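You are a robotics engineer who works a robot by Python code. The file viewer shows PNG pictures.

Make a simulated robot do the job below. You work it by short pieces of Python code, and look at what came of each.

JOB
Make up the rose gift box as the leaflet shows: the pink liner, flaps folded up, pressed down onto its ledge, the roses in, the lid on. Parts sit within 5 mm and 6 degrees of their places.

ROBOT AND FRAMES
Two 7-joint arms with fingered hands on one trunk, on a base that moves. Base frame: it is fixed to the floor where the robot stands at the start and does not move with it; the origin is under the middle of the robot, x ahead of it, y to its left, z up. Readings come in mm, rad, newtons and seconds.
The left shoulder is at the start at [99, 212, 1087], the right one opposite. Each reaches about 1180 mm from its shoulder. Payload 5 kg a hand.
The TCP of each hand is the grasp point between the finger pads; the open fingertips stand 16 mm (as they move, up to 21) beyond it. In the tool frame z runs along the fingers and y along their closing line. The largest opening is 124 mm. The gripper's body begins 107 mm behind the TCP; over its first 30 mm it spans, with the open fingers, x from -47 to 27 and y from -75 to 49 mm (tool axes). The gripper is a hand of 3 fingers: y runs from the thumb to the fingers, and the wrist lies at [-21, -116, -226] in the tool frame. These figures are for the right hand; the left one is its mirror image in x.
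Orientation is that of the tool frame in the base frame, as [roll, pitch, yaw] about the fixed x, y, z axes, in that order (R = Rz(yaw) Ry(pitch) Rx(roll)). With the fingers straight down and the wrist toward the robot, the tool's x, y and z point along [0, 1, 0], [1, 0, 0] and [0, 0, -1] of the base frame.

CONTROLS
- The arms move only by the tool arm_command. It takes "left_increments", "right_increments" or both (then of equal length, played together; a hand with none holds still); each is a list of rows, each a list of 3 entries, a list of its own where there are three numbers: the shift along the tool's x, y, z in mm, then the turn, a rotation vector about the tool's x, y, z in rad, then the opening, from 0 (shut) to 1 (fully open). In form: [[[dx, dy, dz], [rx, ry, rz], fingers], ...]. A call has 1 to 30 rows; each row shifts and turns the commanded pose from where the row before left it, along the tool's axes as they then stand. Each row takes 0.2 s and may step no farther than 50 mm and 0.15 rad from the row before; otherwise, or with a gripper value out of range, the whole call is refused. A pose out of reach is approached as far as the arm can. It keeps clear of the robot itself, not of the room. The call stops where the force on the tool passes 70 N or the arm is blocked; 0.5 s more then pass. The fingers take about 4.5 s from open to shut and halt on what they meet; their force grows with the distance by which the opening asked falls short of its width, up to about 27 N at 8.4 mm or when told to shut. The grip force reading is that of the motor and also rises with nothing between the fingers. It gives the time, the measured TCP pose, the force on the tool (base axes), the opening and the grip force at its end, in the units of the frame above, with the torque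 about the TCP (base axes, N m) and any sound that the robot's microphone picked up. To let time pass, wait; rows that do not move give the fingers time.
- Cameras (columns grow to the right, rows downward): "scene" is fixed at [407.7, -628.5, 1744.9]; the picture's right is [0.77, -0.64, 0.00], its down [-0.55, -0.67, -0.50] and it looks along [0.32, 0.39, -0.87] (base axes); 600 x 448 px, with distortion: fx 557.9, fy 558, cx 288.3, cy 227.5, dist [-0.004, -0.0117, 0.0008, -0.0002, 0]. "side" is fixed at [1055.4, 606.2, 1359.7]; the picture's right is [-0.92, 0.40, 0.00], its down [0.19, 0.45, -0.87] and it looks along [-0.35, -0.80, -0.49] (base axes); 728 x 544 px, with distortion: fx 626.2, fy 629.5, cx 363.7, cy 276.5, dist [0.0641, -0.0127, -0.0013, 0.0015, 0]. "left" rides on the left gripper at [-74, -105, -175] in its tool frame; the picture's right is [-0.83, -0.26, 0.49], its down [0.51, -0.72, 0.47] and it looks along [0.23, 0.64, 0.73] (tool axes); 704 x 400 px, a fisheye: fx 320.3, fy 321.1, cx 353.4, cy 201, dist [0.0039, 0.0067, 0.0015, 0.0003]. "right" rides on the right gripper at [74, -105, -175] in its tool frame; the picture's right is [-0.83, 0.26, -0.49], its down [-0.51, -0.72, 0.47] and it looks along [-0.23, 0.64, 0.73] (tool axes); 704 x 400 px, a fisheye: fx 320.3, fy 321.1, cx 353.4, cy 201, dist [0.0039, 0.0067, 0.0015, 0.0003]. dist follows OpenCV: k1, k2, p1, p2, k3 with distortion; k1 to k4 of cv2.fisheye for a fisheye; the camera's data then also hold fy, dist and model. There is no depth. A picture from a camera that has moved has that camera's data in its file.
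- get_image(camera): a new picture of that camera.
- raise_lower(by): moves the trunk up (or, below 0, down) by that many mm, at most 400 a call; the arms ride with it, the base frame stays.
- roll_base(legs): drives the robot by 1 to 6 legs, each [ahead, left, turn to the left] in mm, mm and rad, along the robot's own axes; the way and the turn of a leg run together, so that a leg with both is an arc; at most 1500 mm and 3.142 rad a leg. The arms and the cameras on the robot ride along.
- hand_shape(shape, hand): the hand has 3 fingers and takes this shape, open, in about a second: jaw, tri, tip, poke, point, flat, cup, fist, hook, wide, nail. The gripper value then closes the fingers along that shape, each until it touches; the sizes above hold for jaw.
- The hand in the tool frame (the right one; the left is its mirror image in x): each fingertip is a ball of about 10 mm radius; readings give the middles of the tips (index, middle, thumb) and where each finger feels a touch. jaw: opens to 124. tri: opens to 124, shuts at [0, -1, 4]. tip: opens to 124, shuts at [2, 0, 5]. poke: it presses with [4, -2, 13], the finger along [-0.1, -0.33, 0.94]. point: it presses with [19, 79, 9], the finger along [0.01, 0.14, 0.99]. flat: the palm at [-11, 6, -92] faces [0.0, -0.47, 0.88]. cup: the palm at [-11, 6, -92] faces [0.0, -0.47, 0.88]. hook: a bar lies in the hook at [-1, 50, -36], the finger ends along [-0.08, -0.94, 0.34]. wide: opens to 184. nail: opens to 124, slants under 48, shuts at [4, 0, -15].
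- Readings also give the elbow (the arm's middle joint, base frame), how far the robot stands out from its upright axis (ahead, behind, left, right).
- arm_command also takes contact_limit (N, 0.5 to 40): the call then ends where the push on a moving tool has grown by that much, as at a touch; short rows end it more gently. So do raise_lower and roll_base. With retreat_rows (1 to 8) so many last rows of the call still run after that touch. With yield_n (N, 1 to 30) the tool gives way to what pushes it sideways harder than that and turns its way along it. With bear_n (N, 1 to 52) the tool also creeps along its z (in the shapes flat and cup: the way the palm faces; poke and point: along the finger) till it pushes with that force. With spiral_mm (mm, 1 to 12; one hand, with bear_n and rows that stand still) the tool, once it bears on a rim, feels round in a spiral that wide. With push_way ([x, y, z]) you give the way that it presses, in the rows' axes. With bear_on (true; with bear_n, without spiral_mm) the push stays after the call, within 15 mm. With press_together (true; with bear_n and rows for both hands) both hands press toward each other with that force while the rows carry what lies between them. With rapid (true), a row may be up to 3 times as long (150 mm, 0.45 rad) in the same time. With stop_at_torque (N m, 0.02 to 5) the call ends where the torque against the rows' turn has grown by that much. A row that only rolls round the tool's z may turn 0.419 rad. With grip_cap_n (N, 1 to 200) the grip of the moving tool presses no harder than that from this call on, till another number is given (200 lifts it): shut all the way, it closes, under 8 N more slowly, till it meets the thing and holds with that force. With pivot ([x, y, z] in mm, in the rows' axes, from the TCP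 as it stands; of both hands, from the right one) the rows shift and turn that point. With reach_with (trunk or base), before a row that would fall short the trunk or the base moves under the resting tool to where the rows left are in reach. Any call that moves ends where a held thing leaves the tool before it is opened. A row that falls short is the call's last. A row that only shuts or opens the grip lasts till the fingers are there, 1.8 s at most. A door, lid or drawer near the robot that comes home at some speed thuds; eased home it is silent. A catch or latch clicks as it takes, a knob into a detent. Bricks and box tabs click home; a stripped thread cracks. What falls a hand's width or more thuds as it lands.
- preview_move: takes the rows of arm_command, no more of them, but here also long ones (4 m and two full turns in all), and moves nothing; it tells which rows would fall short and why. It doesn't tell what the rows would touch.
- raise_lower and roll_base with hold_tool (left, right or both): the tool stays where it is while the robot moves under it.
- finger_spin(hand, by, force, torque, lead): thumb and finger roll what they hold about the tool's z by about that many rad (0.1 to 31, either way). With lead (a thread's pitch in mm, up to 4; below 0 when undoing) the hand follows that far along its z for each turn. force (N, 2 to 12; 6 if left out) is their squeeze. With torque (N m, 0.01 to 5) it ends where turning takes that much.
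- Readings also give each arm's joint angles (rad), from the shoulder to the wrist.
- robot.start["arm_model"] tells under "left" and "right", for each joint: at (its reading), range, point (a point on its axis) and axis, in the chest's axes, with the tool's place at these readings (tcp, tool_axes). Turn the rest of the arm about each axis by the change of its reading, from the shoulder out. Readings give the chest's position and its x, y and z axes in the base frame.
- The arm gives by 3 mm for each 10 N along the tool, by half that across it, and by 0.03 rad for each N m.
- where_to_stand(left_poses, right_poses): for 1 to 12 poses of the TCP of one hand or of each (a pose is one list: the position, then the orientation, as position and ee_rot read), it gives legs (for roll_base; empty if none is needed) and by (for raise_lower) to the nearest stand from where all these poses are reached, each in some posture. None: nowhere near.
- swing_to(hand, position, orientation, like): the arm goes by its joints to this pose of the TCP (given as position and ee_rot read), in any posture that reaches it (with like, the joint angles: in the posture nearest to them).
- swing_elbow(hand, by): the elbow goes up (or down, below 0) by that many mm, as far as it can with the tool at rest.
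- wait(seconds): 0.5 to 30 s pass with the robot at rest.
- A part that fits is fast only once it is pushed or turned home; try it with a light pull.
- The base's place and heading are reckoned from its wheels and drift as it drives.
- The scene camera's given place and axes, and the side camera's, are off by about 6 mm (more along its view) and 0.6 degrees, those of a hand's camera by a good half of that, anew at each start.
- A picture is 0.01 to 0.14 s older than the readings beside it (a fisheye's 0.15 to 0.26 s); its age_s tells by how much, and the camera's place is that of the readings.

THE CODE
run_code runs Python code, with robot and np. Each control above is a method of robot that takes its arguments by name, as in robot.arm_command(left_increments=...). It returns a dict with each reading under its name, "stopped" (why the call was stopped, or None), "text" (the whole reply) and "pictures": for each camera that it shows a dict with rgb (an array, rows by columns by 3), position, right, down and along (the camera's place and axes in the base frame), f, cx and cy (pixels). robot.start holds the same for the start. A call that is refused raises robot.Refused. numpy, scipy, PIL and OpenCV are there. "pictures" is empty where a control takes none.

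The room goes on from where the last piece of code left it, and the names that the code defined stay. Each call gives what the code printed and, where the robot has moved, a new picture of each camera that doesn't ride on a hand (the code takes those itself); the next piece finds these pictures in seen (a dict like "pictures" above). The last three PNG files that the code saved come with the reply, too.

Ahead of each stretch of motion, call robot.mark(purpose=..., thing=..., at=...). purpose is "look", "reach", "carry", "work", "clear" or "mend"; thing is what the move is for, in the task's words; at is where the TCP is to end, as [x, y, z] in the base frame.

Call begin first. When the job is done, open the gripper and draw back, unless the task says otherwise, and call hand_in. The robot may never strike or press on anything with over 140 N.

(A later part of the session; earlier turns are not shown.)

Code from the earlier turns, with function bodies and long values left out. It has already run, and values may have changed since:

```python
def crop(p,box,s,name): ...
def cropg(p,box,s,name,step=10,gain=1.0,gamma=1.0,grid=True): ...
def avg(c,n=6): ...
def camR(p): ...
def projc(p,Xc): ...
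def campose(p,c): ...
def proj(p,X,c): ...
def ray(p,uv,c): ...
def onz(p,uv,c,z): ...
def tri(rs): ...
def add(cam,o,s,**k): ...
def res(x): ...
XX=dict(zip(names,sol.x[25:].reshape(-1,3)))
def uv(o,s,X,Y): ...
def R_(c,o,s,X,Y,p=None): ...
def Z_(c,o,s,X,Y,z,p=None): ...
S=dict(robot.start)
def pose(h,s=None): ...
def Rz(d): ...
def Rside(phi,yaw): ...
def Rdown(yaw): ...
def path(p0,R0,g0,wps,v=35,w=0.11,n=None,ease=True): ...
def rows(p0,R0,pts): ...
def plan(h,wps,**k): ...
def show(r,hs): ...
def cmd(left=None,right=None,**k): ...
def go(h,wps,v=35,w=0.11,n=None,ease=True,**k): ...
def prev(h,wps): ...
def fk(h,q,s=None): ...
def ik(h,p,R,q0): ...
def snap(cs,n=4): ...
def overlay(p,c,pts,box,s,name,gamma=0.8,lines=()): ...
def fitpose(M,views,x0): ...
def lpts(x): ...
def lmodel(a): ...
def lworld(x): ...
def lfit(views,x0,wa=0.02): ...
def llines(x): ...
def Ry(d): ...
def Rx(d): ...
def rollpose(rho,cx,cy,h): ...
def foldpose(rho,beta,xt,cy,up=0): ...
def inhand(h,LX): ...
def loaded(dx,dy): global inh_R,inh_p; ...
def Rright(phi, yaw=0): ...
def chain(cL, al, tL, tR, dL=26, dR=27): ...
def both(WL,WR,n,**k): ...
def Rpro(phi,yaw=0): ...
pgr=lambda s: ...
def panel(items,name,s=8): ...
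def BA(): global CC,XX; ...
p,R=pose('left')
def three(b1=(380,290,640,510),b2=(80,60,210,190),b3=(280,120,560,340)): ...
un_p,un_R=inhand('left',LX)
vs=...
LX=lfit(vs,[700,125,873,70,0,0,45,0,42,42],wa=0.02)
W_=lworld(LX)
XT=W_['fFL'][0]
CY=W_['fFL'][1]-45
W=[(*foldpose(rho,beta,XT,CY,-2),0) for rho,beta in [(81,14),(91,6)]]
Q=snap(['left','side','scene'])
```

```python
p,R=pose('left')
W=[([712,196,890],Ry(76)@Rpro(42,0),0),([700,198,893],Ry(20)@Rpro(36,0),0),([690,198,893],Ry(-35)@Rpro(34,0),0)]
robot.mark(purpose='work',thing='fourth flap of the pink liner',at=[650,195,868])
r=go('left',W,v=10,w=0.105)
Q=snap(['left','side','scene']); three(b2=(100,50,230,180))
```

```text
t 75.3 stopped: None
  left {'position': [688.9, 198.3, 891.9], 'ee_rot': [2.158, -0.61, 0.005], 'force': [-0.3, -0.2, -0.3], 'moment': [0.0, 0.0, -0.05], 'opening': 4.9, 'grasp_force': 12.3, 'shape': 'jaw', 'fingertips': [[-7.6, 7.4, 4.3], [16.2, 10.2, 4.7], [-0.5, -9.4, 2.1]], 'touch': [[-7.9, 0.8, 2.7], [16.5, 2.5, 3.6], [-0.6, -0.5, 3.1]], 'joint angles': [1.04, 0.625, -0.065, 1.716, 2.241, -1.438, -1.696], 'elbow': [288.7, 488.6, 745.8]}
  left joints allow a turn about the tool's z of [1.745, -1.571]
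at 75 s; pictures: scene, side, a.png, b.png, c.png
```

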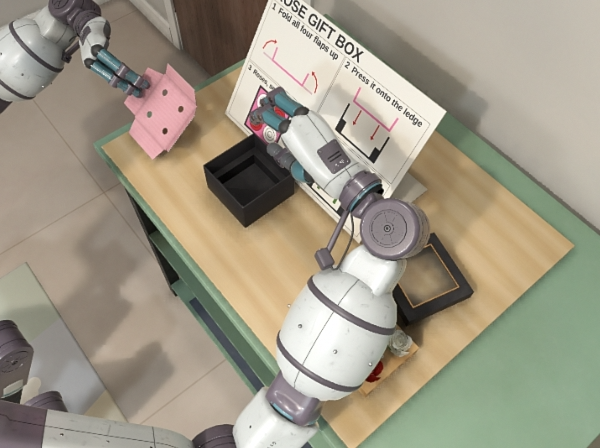

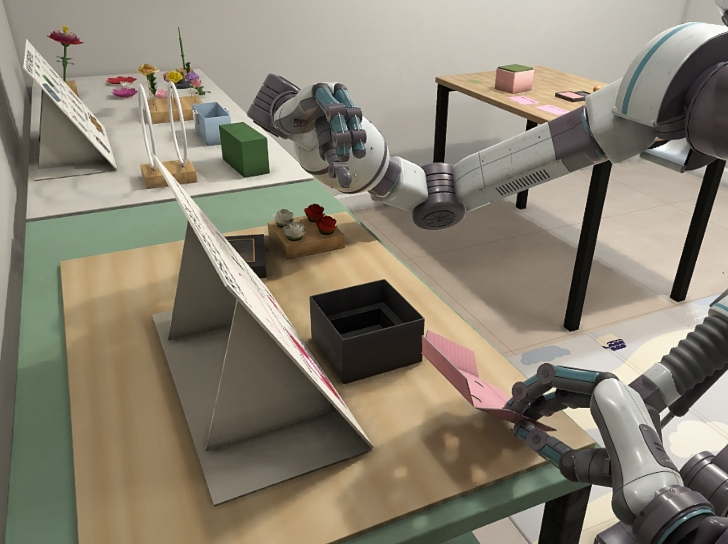

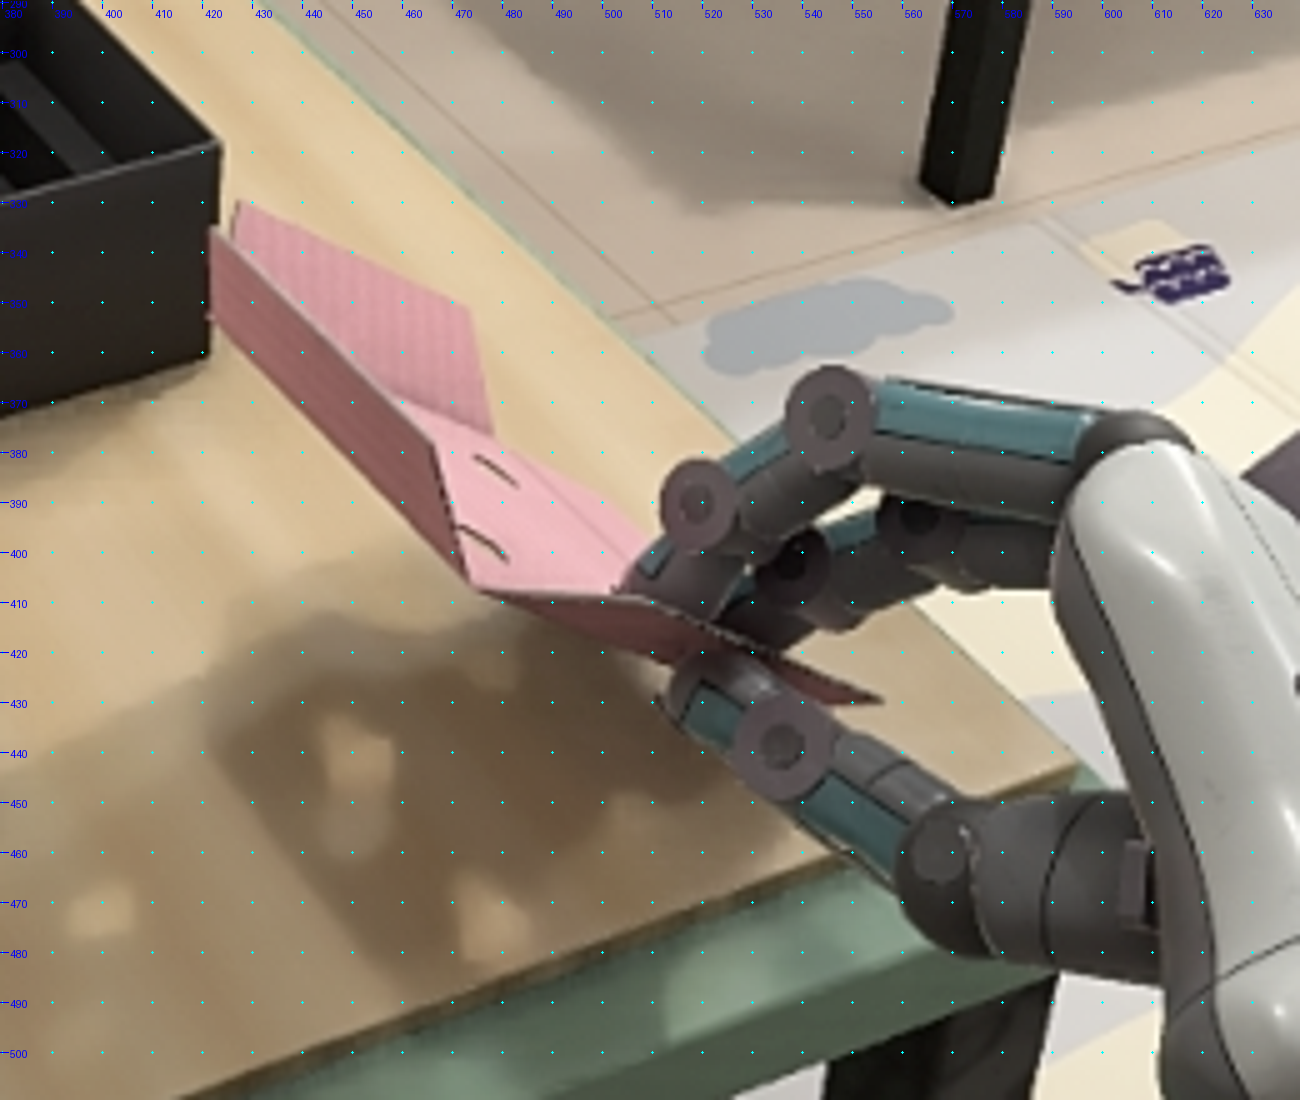

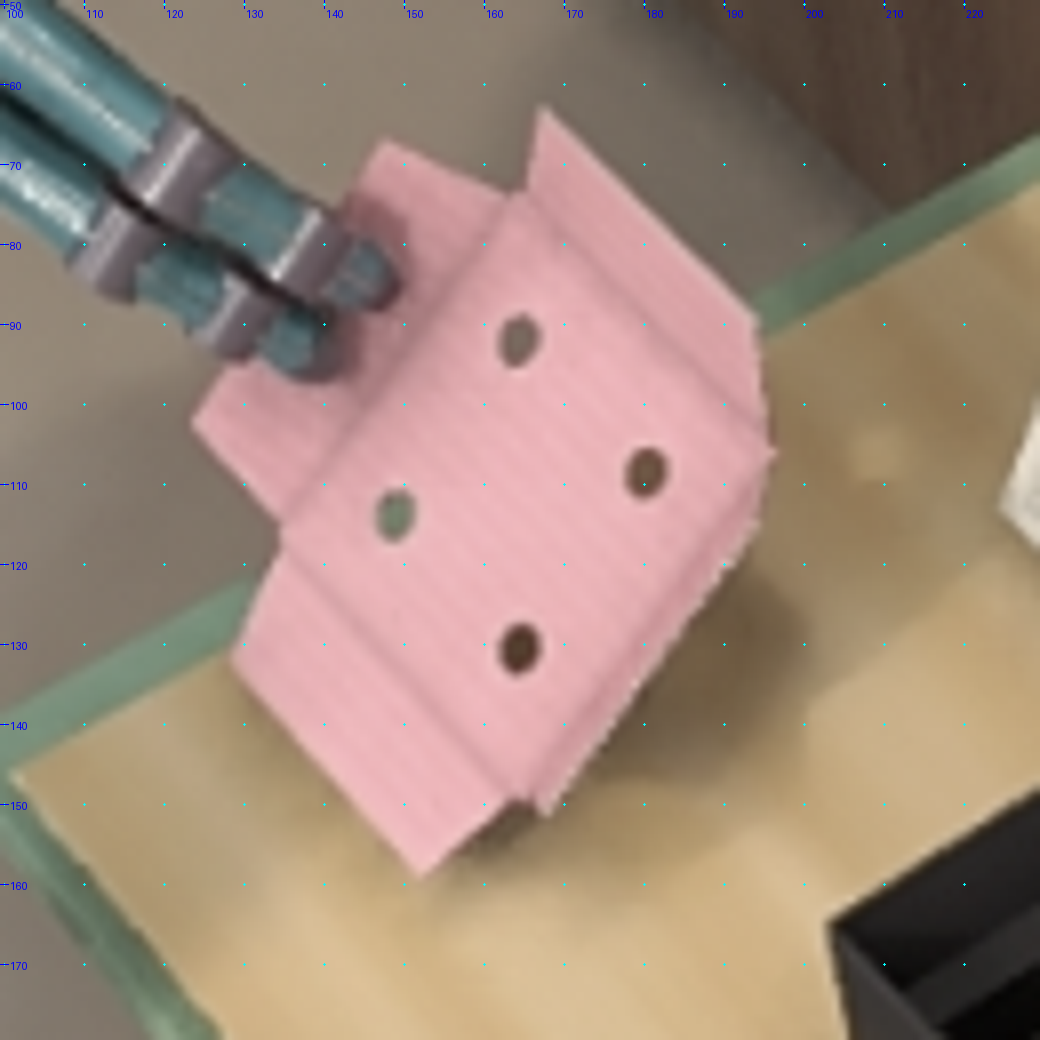

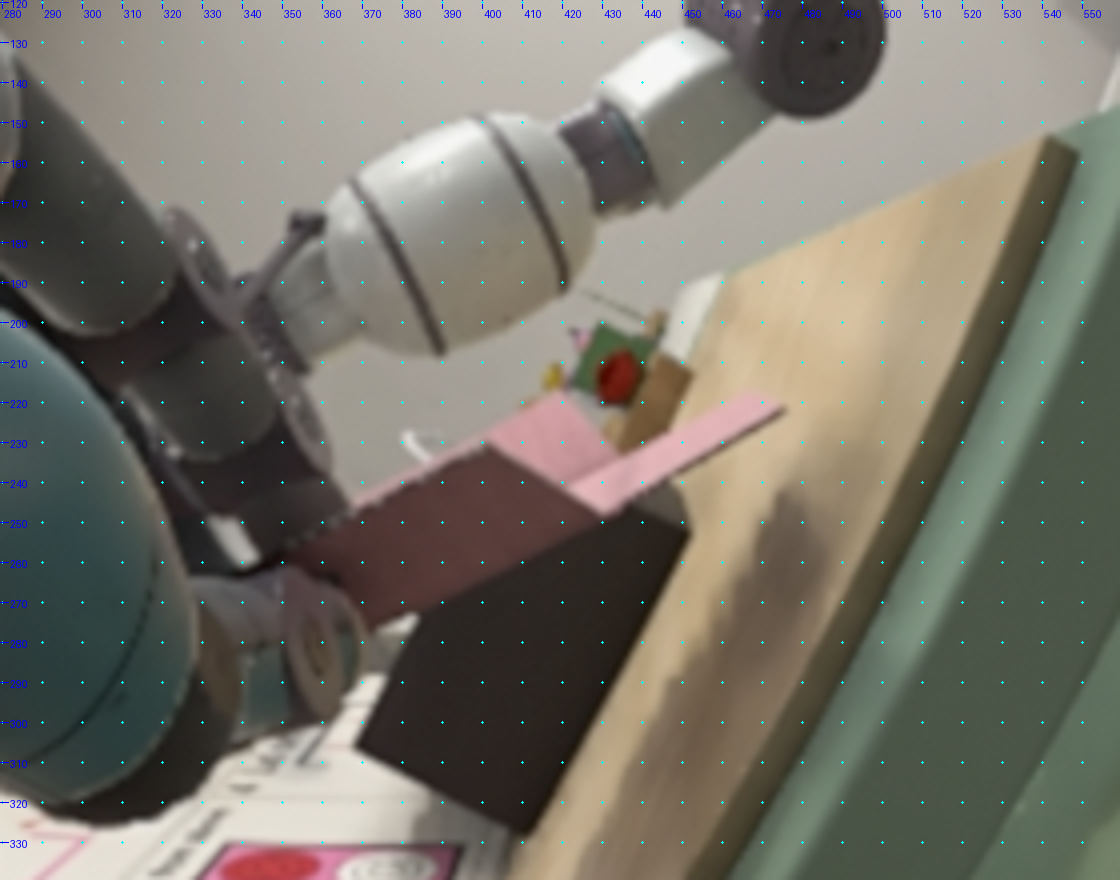

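```python
vs=[('side',Q['side'],(380,290),5,dict(fRF=(238,200),fFR=(210,224),fRN=(471,307),fFL=(434,441),fLN=(886,702))),
('scene',Q['scene'],(100,50),8,dict(fFL=(541,102),fFR=(757,318),hFL=(519,340),hFR=(646,472),hNR=(520,648),hNL=(395,515),fLN=(189,421),fLF=(384,138),fNL=(229,660),fNR=(421,880),fRN=(546,819))),
('left',Q['left'],(280,120),4,dict(fRN=(558,388),fNR=(752,390),fNL=(786,407),fLN=(488,441)))]
LX=lfit(vs,[695,125,880,-35,0,0,42,0,35,42],wa=0.02)
un_p,un_R=inhand('left',LX)
W_=lworld(LX); print(W_['fNL'],W_['fNR'])
XT=630; CY=125; W=[]
for rho,beta,dx,dy,up in [(-45,45,0,0,0),(-52,41,6,-5,-1),(-61,31,10,-8,-2),(-71,20,12,-8,-2.5)]:
    loaded(dx,dy); inh_p=un_p+[0,-0.15*dx,0.35*dx]; W.append((*foldpose(rho,beta,XT,CY,up),0))
for w_ in W: print(w_[0])
t=prev('left',W+[(*foldpose(-91,6,XT,CY,-2),0)])['text']
if 'every row' in t:
    r=go('left',W,v=8,w=0.07)
    Q=snap(['left','side','scene']); three(b2=(100,50,230,180))
```

```text
liner xyz, roll(y) pitch(x) yaw, F N L R [698.53 125.59 880.77 -36.9    1.2    1.53  41.13  -1.96  32.84  41.53] rms 0.4248203739131318
tcp in liner [-0.38 73.16 12.3 ] [array([-8.32, 70.49, 11.82]), array([16.09, 68.69, 11.96]), array([-1.07, 70.8 , 10.26])]
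[626.71 169.82 827.24] [629.11  79.87 825.36]
[684.11 198.16 882.5 ]
[678.09 197.26 884.34]
[671.98 196.66 882.04]
[664.32 196.36 877.21]
every row is in reach
left fingertips at the last pose, as now bent (base frame): [[644.0, 189.0, 858.0], [640.0, 187.0, 882.0], [654.0, 202.0, 867.0]]
t 78.5 stopped: None
  left {'position': [664.0, 197.2, 878.8], 'ee_rot': [2.407, -1.345, -0.071], 'force': [-1.2, -0.1, 0.4], 'moment': [0.02, 0.02, -0.04], 'opening': 4.5, 'grasp_force': 11.6, 'shape': 'jaw', 'fingertips': [[-7.1, 8.9, 4.1], [15.3, 7.7, 3.5], [-0.5, -9.4, 2.1]], 'touch': [[-9.2, 2.0, 4.2], [14.5, 0.3, 4.1], [-0.4, 0.1, 2.0]], 'joint angles': [0.833, 0.546, 0.124, 1.958, 2.019, -1.4, -2.306], 'elbow': [215.6, 464.0, 692.9]}
  left joints allow a turn about the tool's z of [4.014, -2.967]
at 79 s; pictures: scene, side, a.png, b.png, c.png
```

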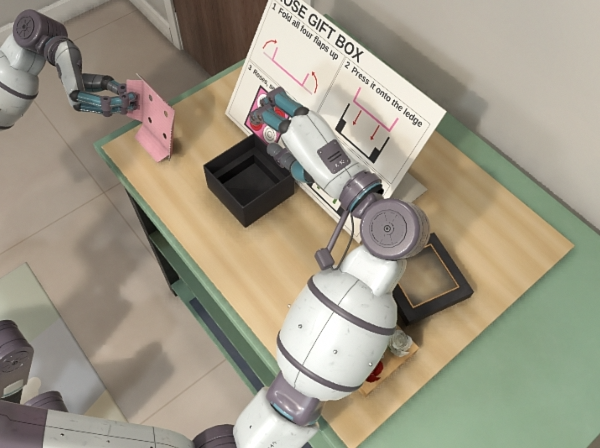

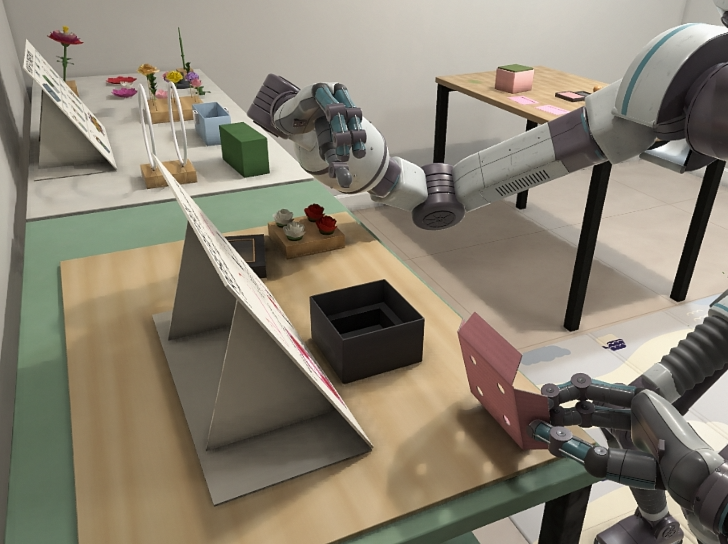

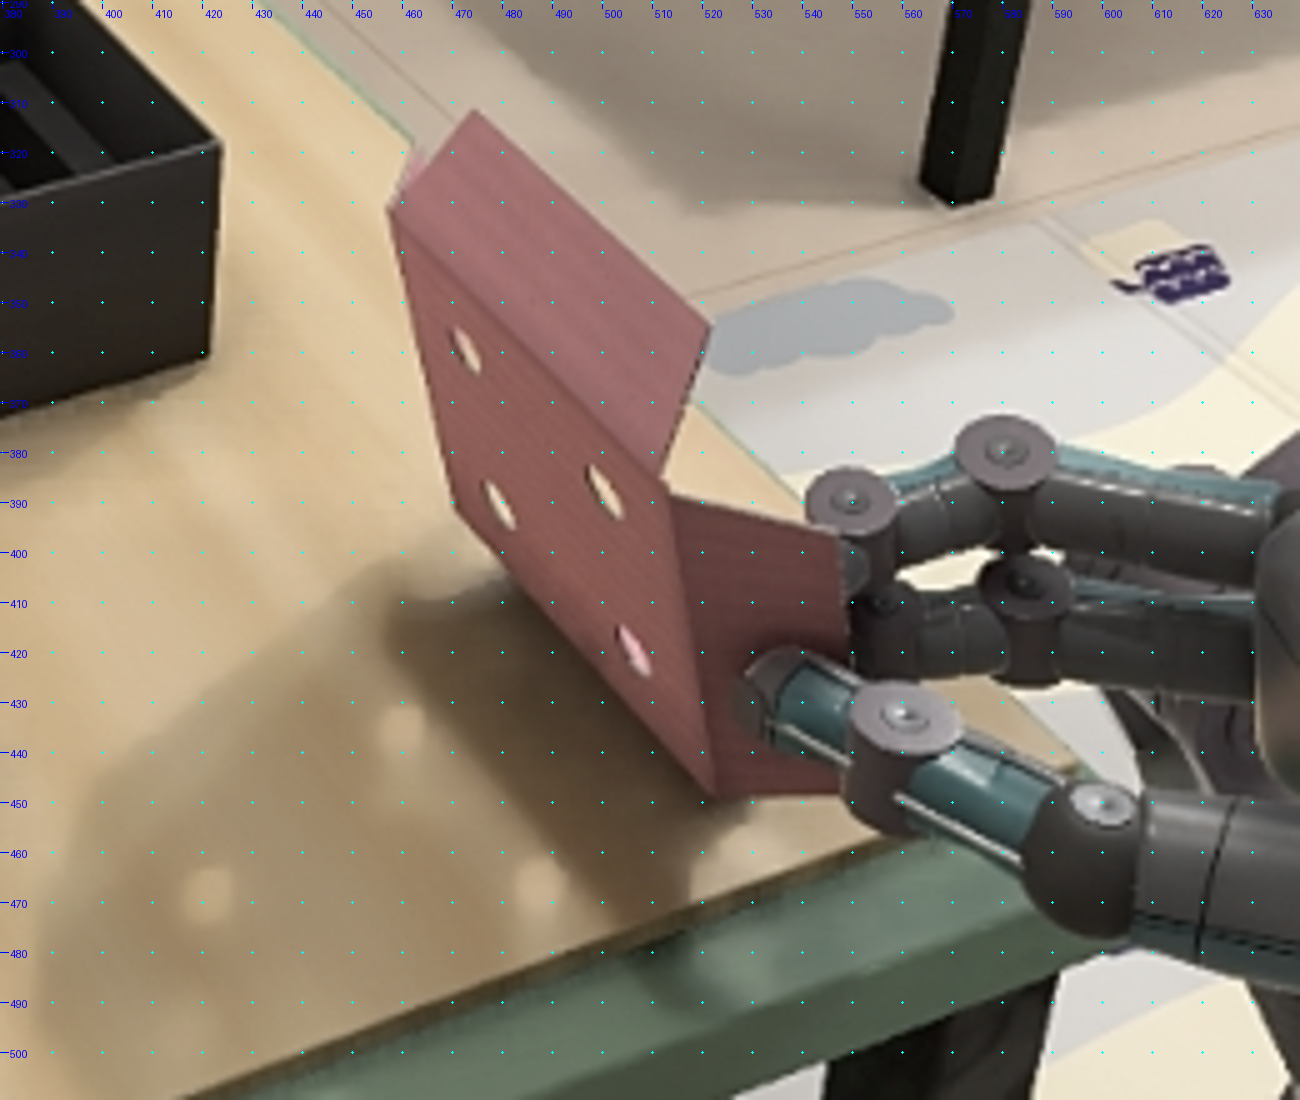

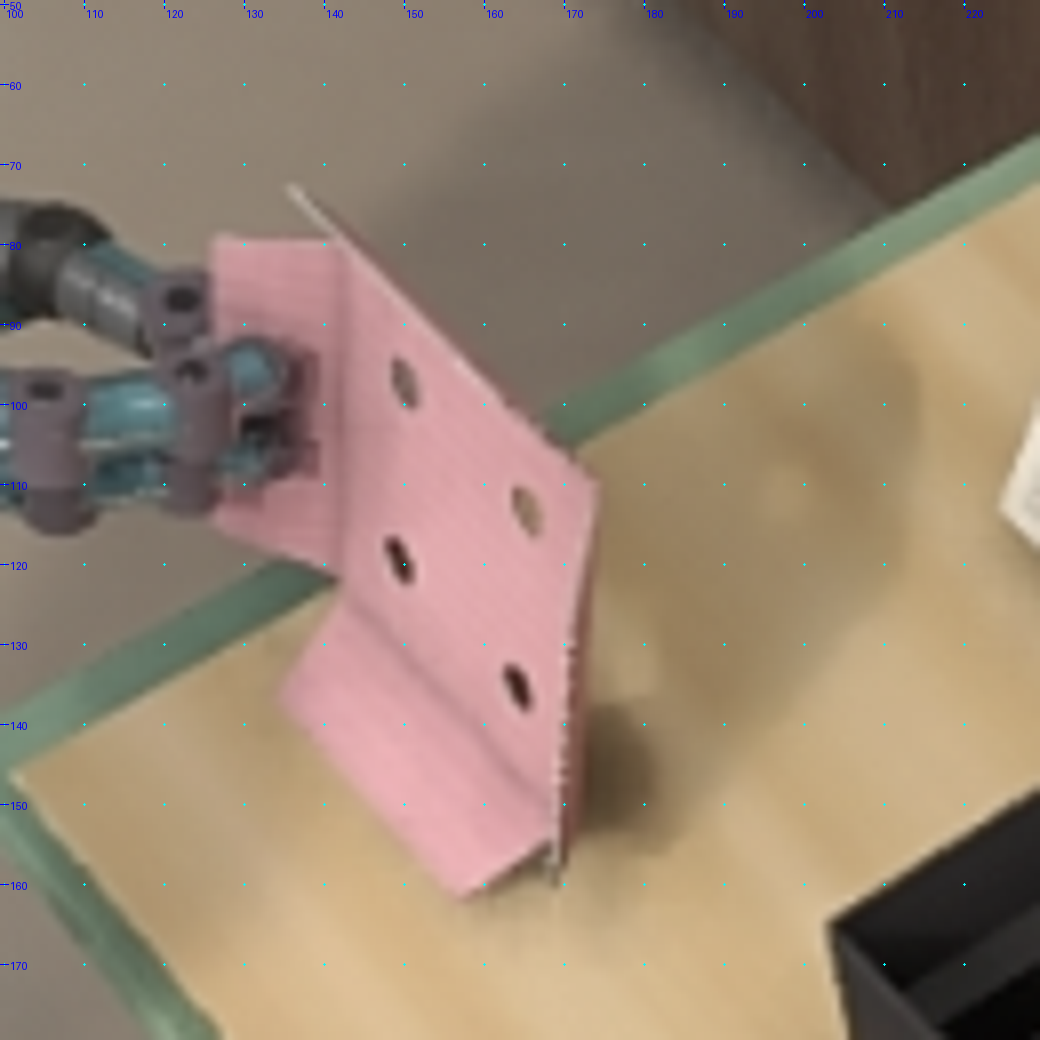

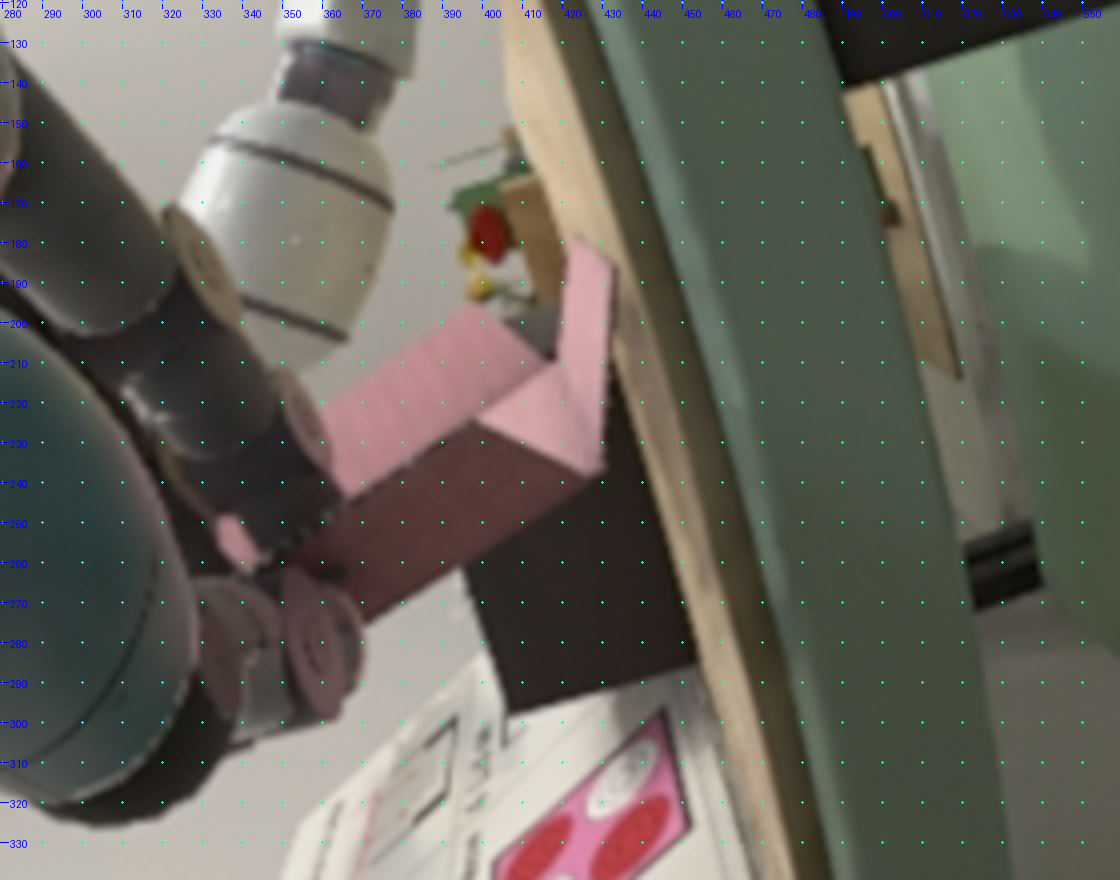

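```python
vs=[('side',Q['side'],(380,290),5,dict(fFR=(473,107),fFL=(713,327),fLF=(838,533),cFR=(387,207),cNR=(455,511),cNL=(715,797),hFR=(467,350),hNR=(500,504),hFL=(604,492),hNL=(633,649))),
('scene',Q['scene'],(100,50),8,dict(fFL=(288,184),hFL=(404,384),hFR=(526,512),hNR=(517,687),hNL=(399,560),fLF=(214,235),fNL=(276,697),fNR=(459,903))),
('left',Q['left'],(280,120),4,dict(fRN=(478,300),fNR=(572,233),fNL=(615,265),fLN=(470,420)))]
LX=lfit(vs,[680,125,875,-70,0,0,42,45,45,42],wa=0.02)
inh_p,inh_R=inhand('left',LX)
W_=lworld(LX); print(W_['fNL'],W_['fNR'])
XT=W_['fNL'][0]; CY=W_['fNL'][1]-45
W=[(*foldpose(rho,beta,XT,CY,-2),0) for rho,beta in [(-80,15),(-91,6)]]
for w_ in W: print(w_[0],[w_[0]+w_[1]@np.array(t) for t in ([-25,40,-45],[-27,49,-107],[-27,-75,-107])])
r=go('left',W,v=8,w=0.07)
Q=snap(['left','side','scene']); three(b2=(80,60,210,190))
```

```text
liner xyz, roll(y) pitch(x) yaw, F N L R [680.6  125.1  877.17 -73.12  -1.86   0.92  41.52  50.49  44.74  45.55] rms 0.3859699579706147
tcp in liner [-0.67 72.26 15.93] [array([-9.96, 68.32, 13.84]), array([13.79, 68.34, 14.32]), array([-1.06, 70.77, 14.59])]
[632.38 167.17 809.95] [633.83  77.23 812.87]
[659.16 194.43 874.12] [array([596.91, 200.85, 855.85]), array([548.  , 239.71, 861.  ]), array([637.97, 324.9 , 855.89])]
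[649.52 194.43 866.62] [array([591.9 , 200.85, 836.81]), array([542.9 , 239.71, 832.53]), array([632.19, 324.9 , 844.68])]
t 80.4 stopped: None
  left {'position': [649.1, 193.6, 863.7], 'ee_rot': [-1.355, -1.475, -2.599], 'force': [0.0, 0.5, 0.1], 'moment': [-0.05, 0.05, -0.02], 'opening': 4.5, 'grasp_force': 11.8, 'shape': 'jaw', 'fingertips': [[-8.9, 9.6, 3.8], [15.3, 7.7, 3.5], [-0.5, -9.4, 2.1]], 'touch': [[-9.2, 1.9, 3.0], [15.1, -0.1, 2.7], [-0.8, -0.8, 1.6]], 'joint angles': [0.761, 0.492, 0.169, 1.988, 1.988, -1.442, -2.642], 'elbow': [187.0, 441.6, 677.3]}
  left joints allow a turn about the tool's z of [0.698, -3.491]
at 81 s; pictures: scene, side, a.png, b.png, c.png
```

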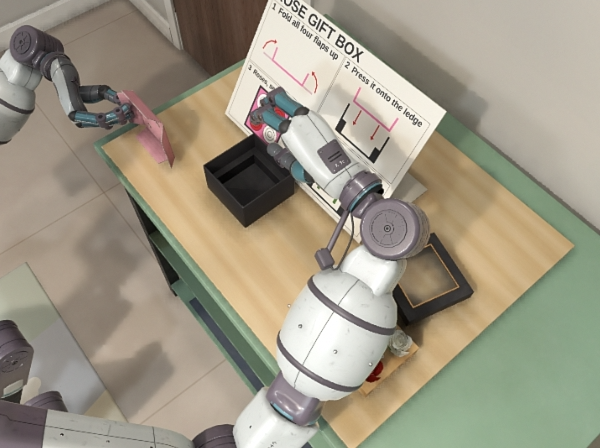

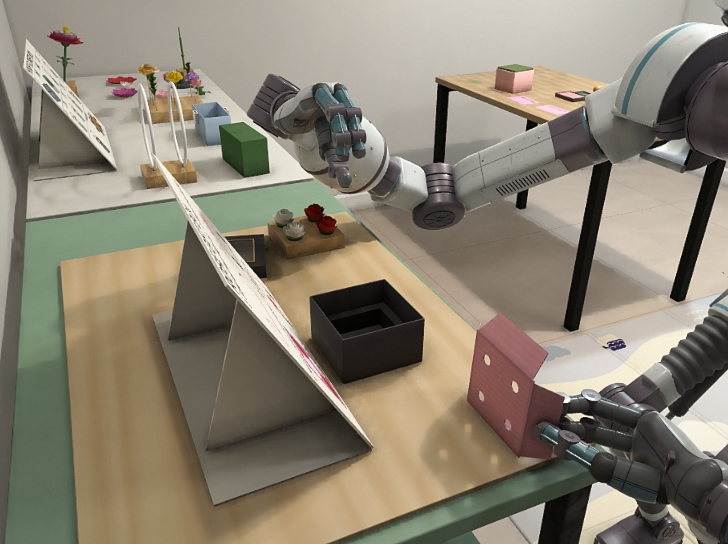

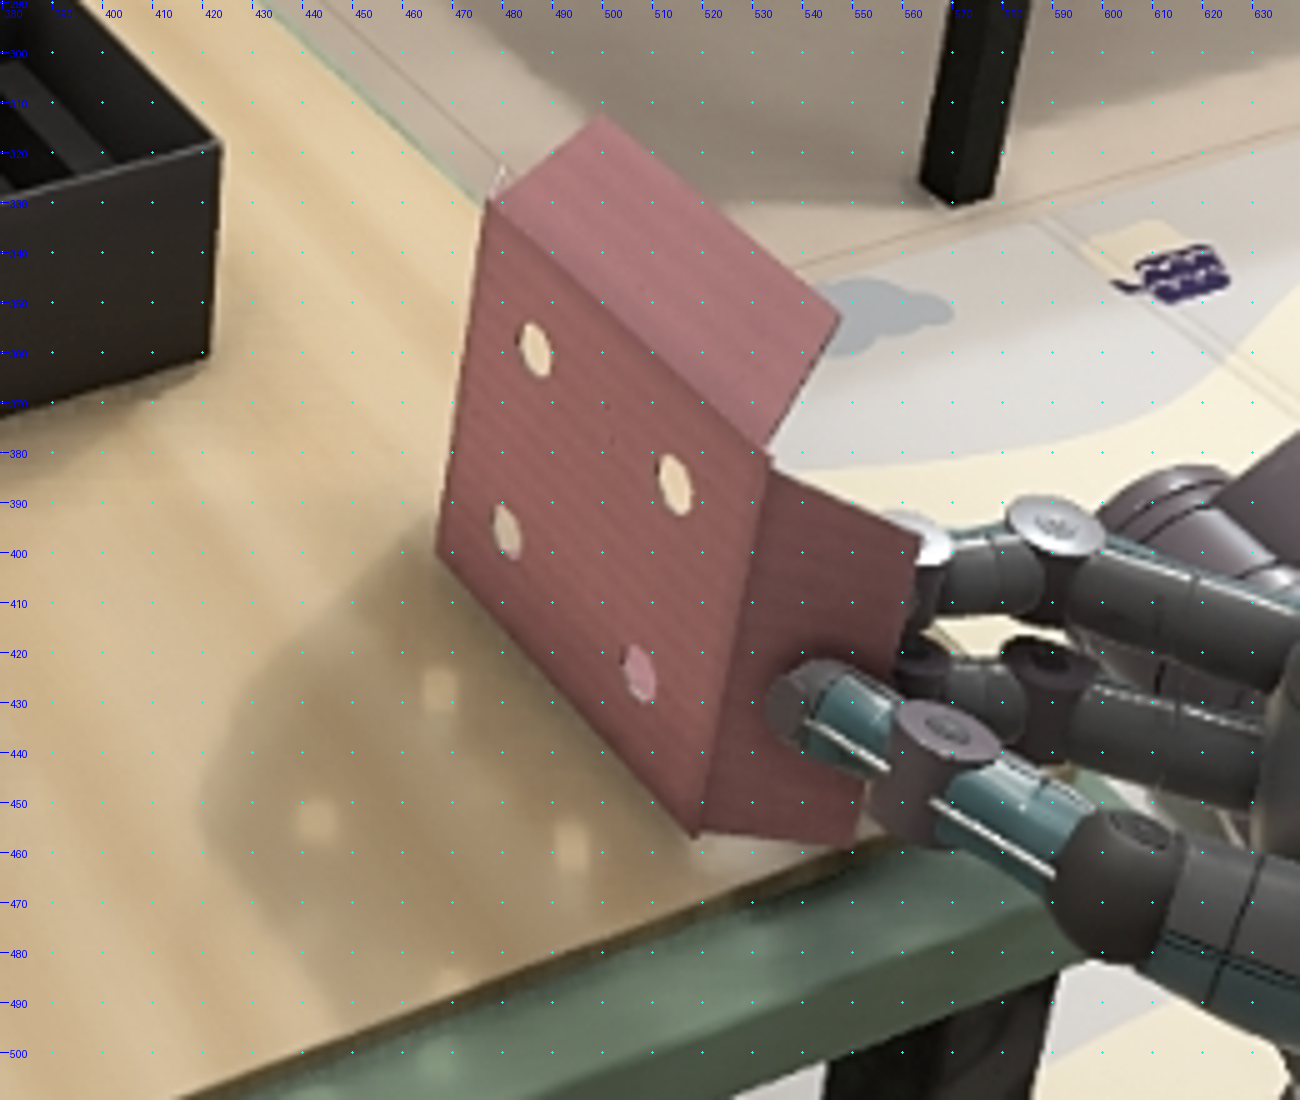

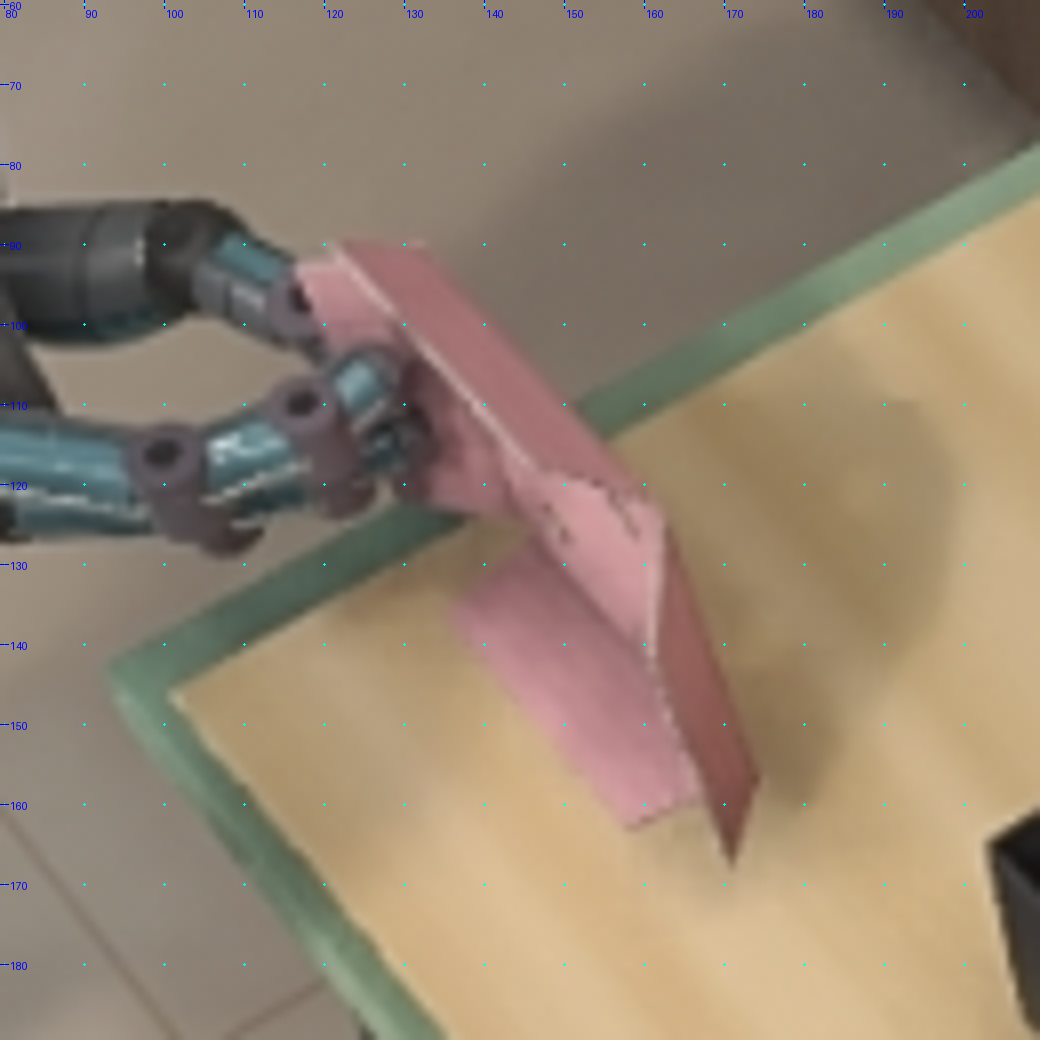

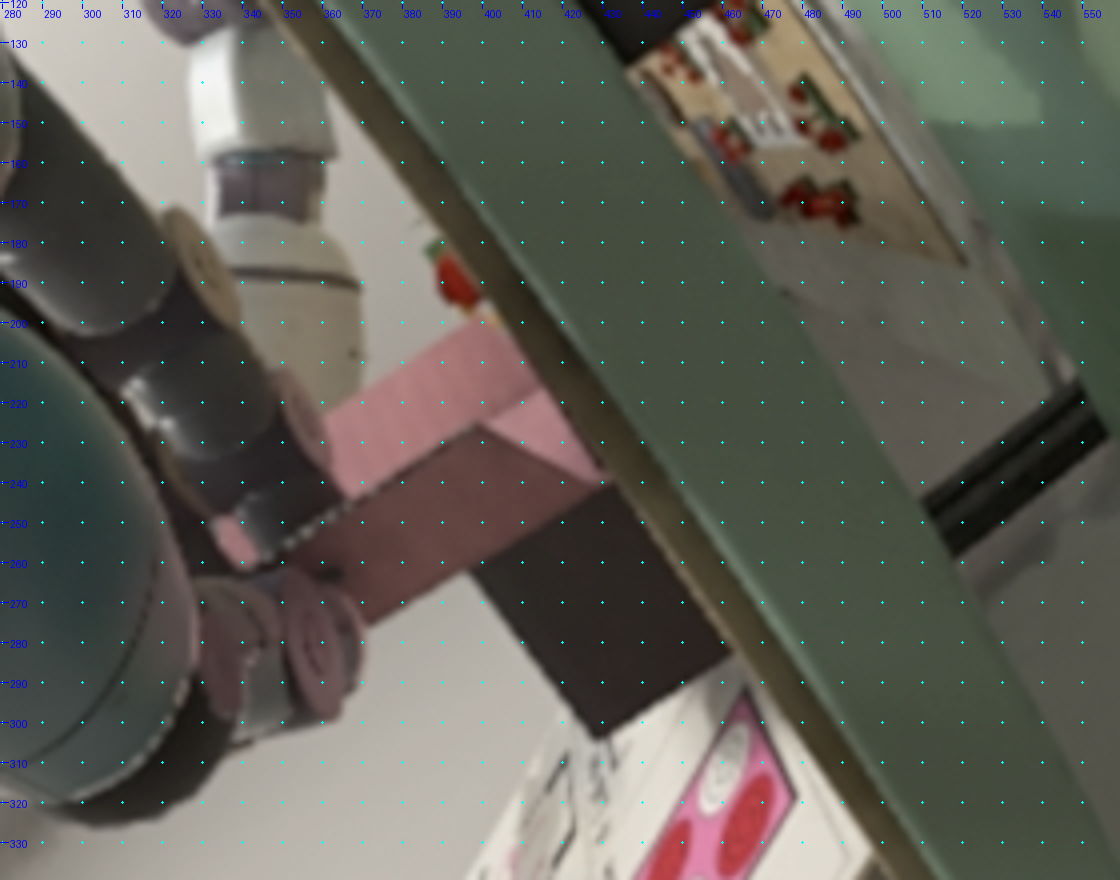

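```python
BC=np.mean([XX[k] for k in ('btFL','btFR','btNL','btNR')],0)
e=(XX['btFL']-XX['btNL']+XX['btFR']-XX['btNR']); e2=(XX['btFL']-XX['btFR']+XX['btNL']-XX['btNR'])
BY=np.degrees((np.arctan2(e[1],e[0])+np.arctan2(-e2[0],e2[1]))/2); print(BC,BY,np.linalg.norm(e)/2,np.linalg.norm(e2)/2)
W=[([664,196,890],Ry(-75)@Rpro(42,0),0),([700,175,925],Ry(-25)@Rpro(39,0.5),0),([728,95,940],Rpro(39,BY),0)]
robot.mark(purpose='carry',thing='pink liner',at=[float(x) for x in BC+[-1,73,13]])
r=go('left',W,v=14,w=0.1)
Q=snap(['left','side','scene']); three(b1=(320,240,580,460),b2=(140,80,270,210))
def fore(h,q):
    J=fk(h,q)[2]; a,b=J[4],J[5]; out=[]
    for t in np.linspace(0,1,6):
        c=a+(b-a)*t; d=np.maximum(np.maximum(np.array([557,-1200,775])-c,c-np.array([1200,220,810])),0); out.append(np.linalg.norm(d))
    return np.array(out)
q=np.array(S['left_joint angles'])
for i,(p,R,g) in enumerate(path(*pose('left'),0,[(BC+[-1,73,35],Rpro(39,BY),0),(BC+[-1,73,13],Rpro(42,BY),0)],n=8,ease=False)):
    q,e=ik('left',p,R,q); print(p,fk('left',q)[2][3],fore('left',q))
```

```text
[744.45 -96.26 882.4 ] 1.187589437944314 122.87092104797402 123.3090586221625
t 85.6 stopped: None
  left {'position': [727.4, 95.2, 941.2], 'ee_rot': [2.251, -0.001, 0.028], 'force': [0.2, -0.3, -0.3], 'moment': [-0.03, 0.0, 0.0], 'opening': 4.5, 'grasp_force': 11.8, 'shape': 'jaw', 'fingertips': [[-8.8, 8.3, 3.9], [15.4, 9.0, 3.5], [-0.5, -9.4, 2.1]], 'touch': [[-8.4, 1.3, 3.4], [14.3, 1.8, 2.9], [-1.0, 0.9, 2.3]], 'joint angles': [1.292, 0.613, -0.346, 1.691, 2.135, -1.216, -0.995], 'elbow': [373.1, 477.4, 796.9]}
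  left joints allow a turn about the tool's z of [2.269, -3.665]
[731.52  64.76 940.67] [379.87 461.47 791.96] [213.59 193.96 185.63 184.76 191.46 204.99]
[735.12  38.25 939.1 ] [389.46 447.55 789.74] [193.55 174.18 165.98 166.63 176.02 192.88]
[738.13  16.03 936.49] [397.03 435.28 787.73] [176.41 157.15 149.3  151.67 163.82 183.82]
[740.51  -1.57 932.85] [402.44 425.12 785.73] [162.54 143.14 135.61 139.58 154.17 176.77]
[742.22 -14.2  928.18] [405.58 417.47 783.58] [152.3  132.41 124.89 129.94 146.26 170.65]
[743.21 -21.49 922.51] [406.37 412.69 781.18] [146.04 125.25 117.14 122.33 139.33 164.54]
[743.45 -23.26 915.11] [405.62 412.09 780.04] [144.72 122.88 113.66 117.94 134.45 159.43]
[743.45 -23.26 895.4 ] [403.81 415.23 780.31] [146.18 122.16 110.23 111.81 126.38 150.22]
at 86 s; pictures: scene, side, a.png, b.png, c.png
```

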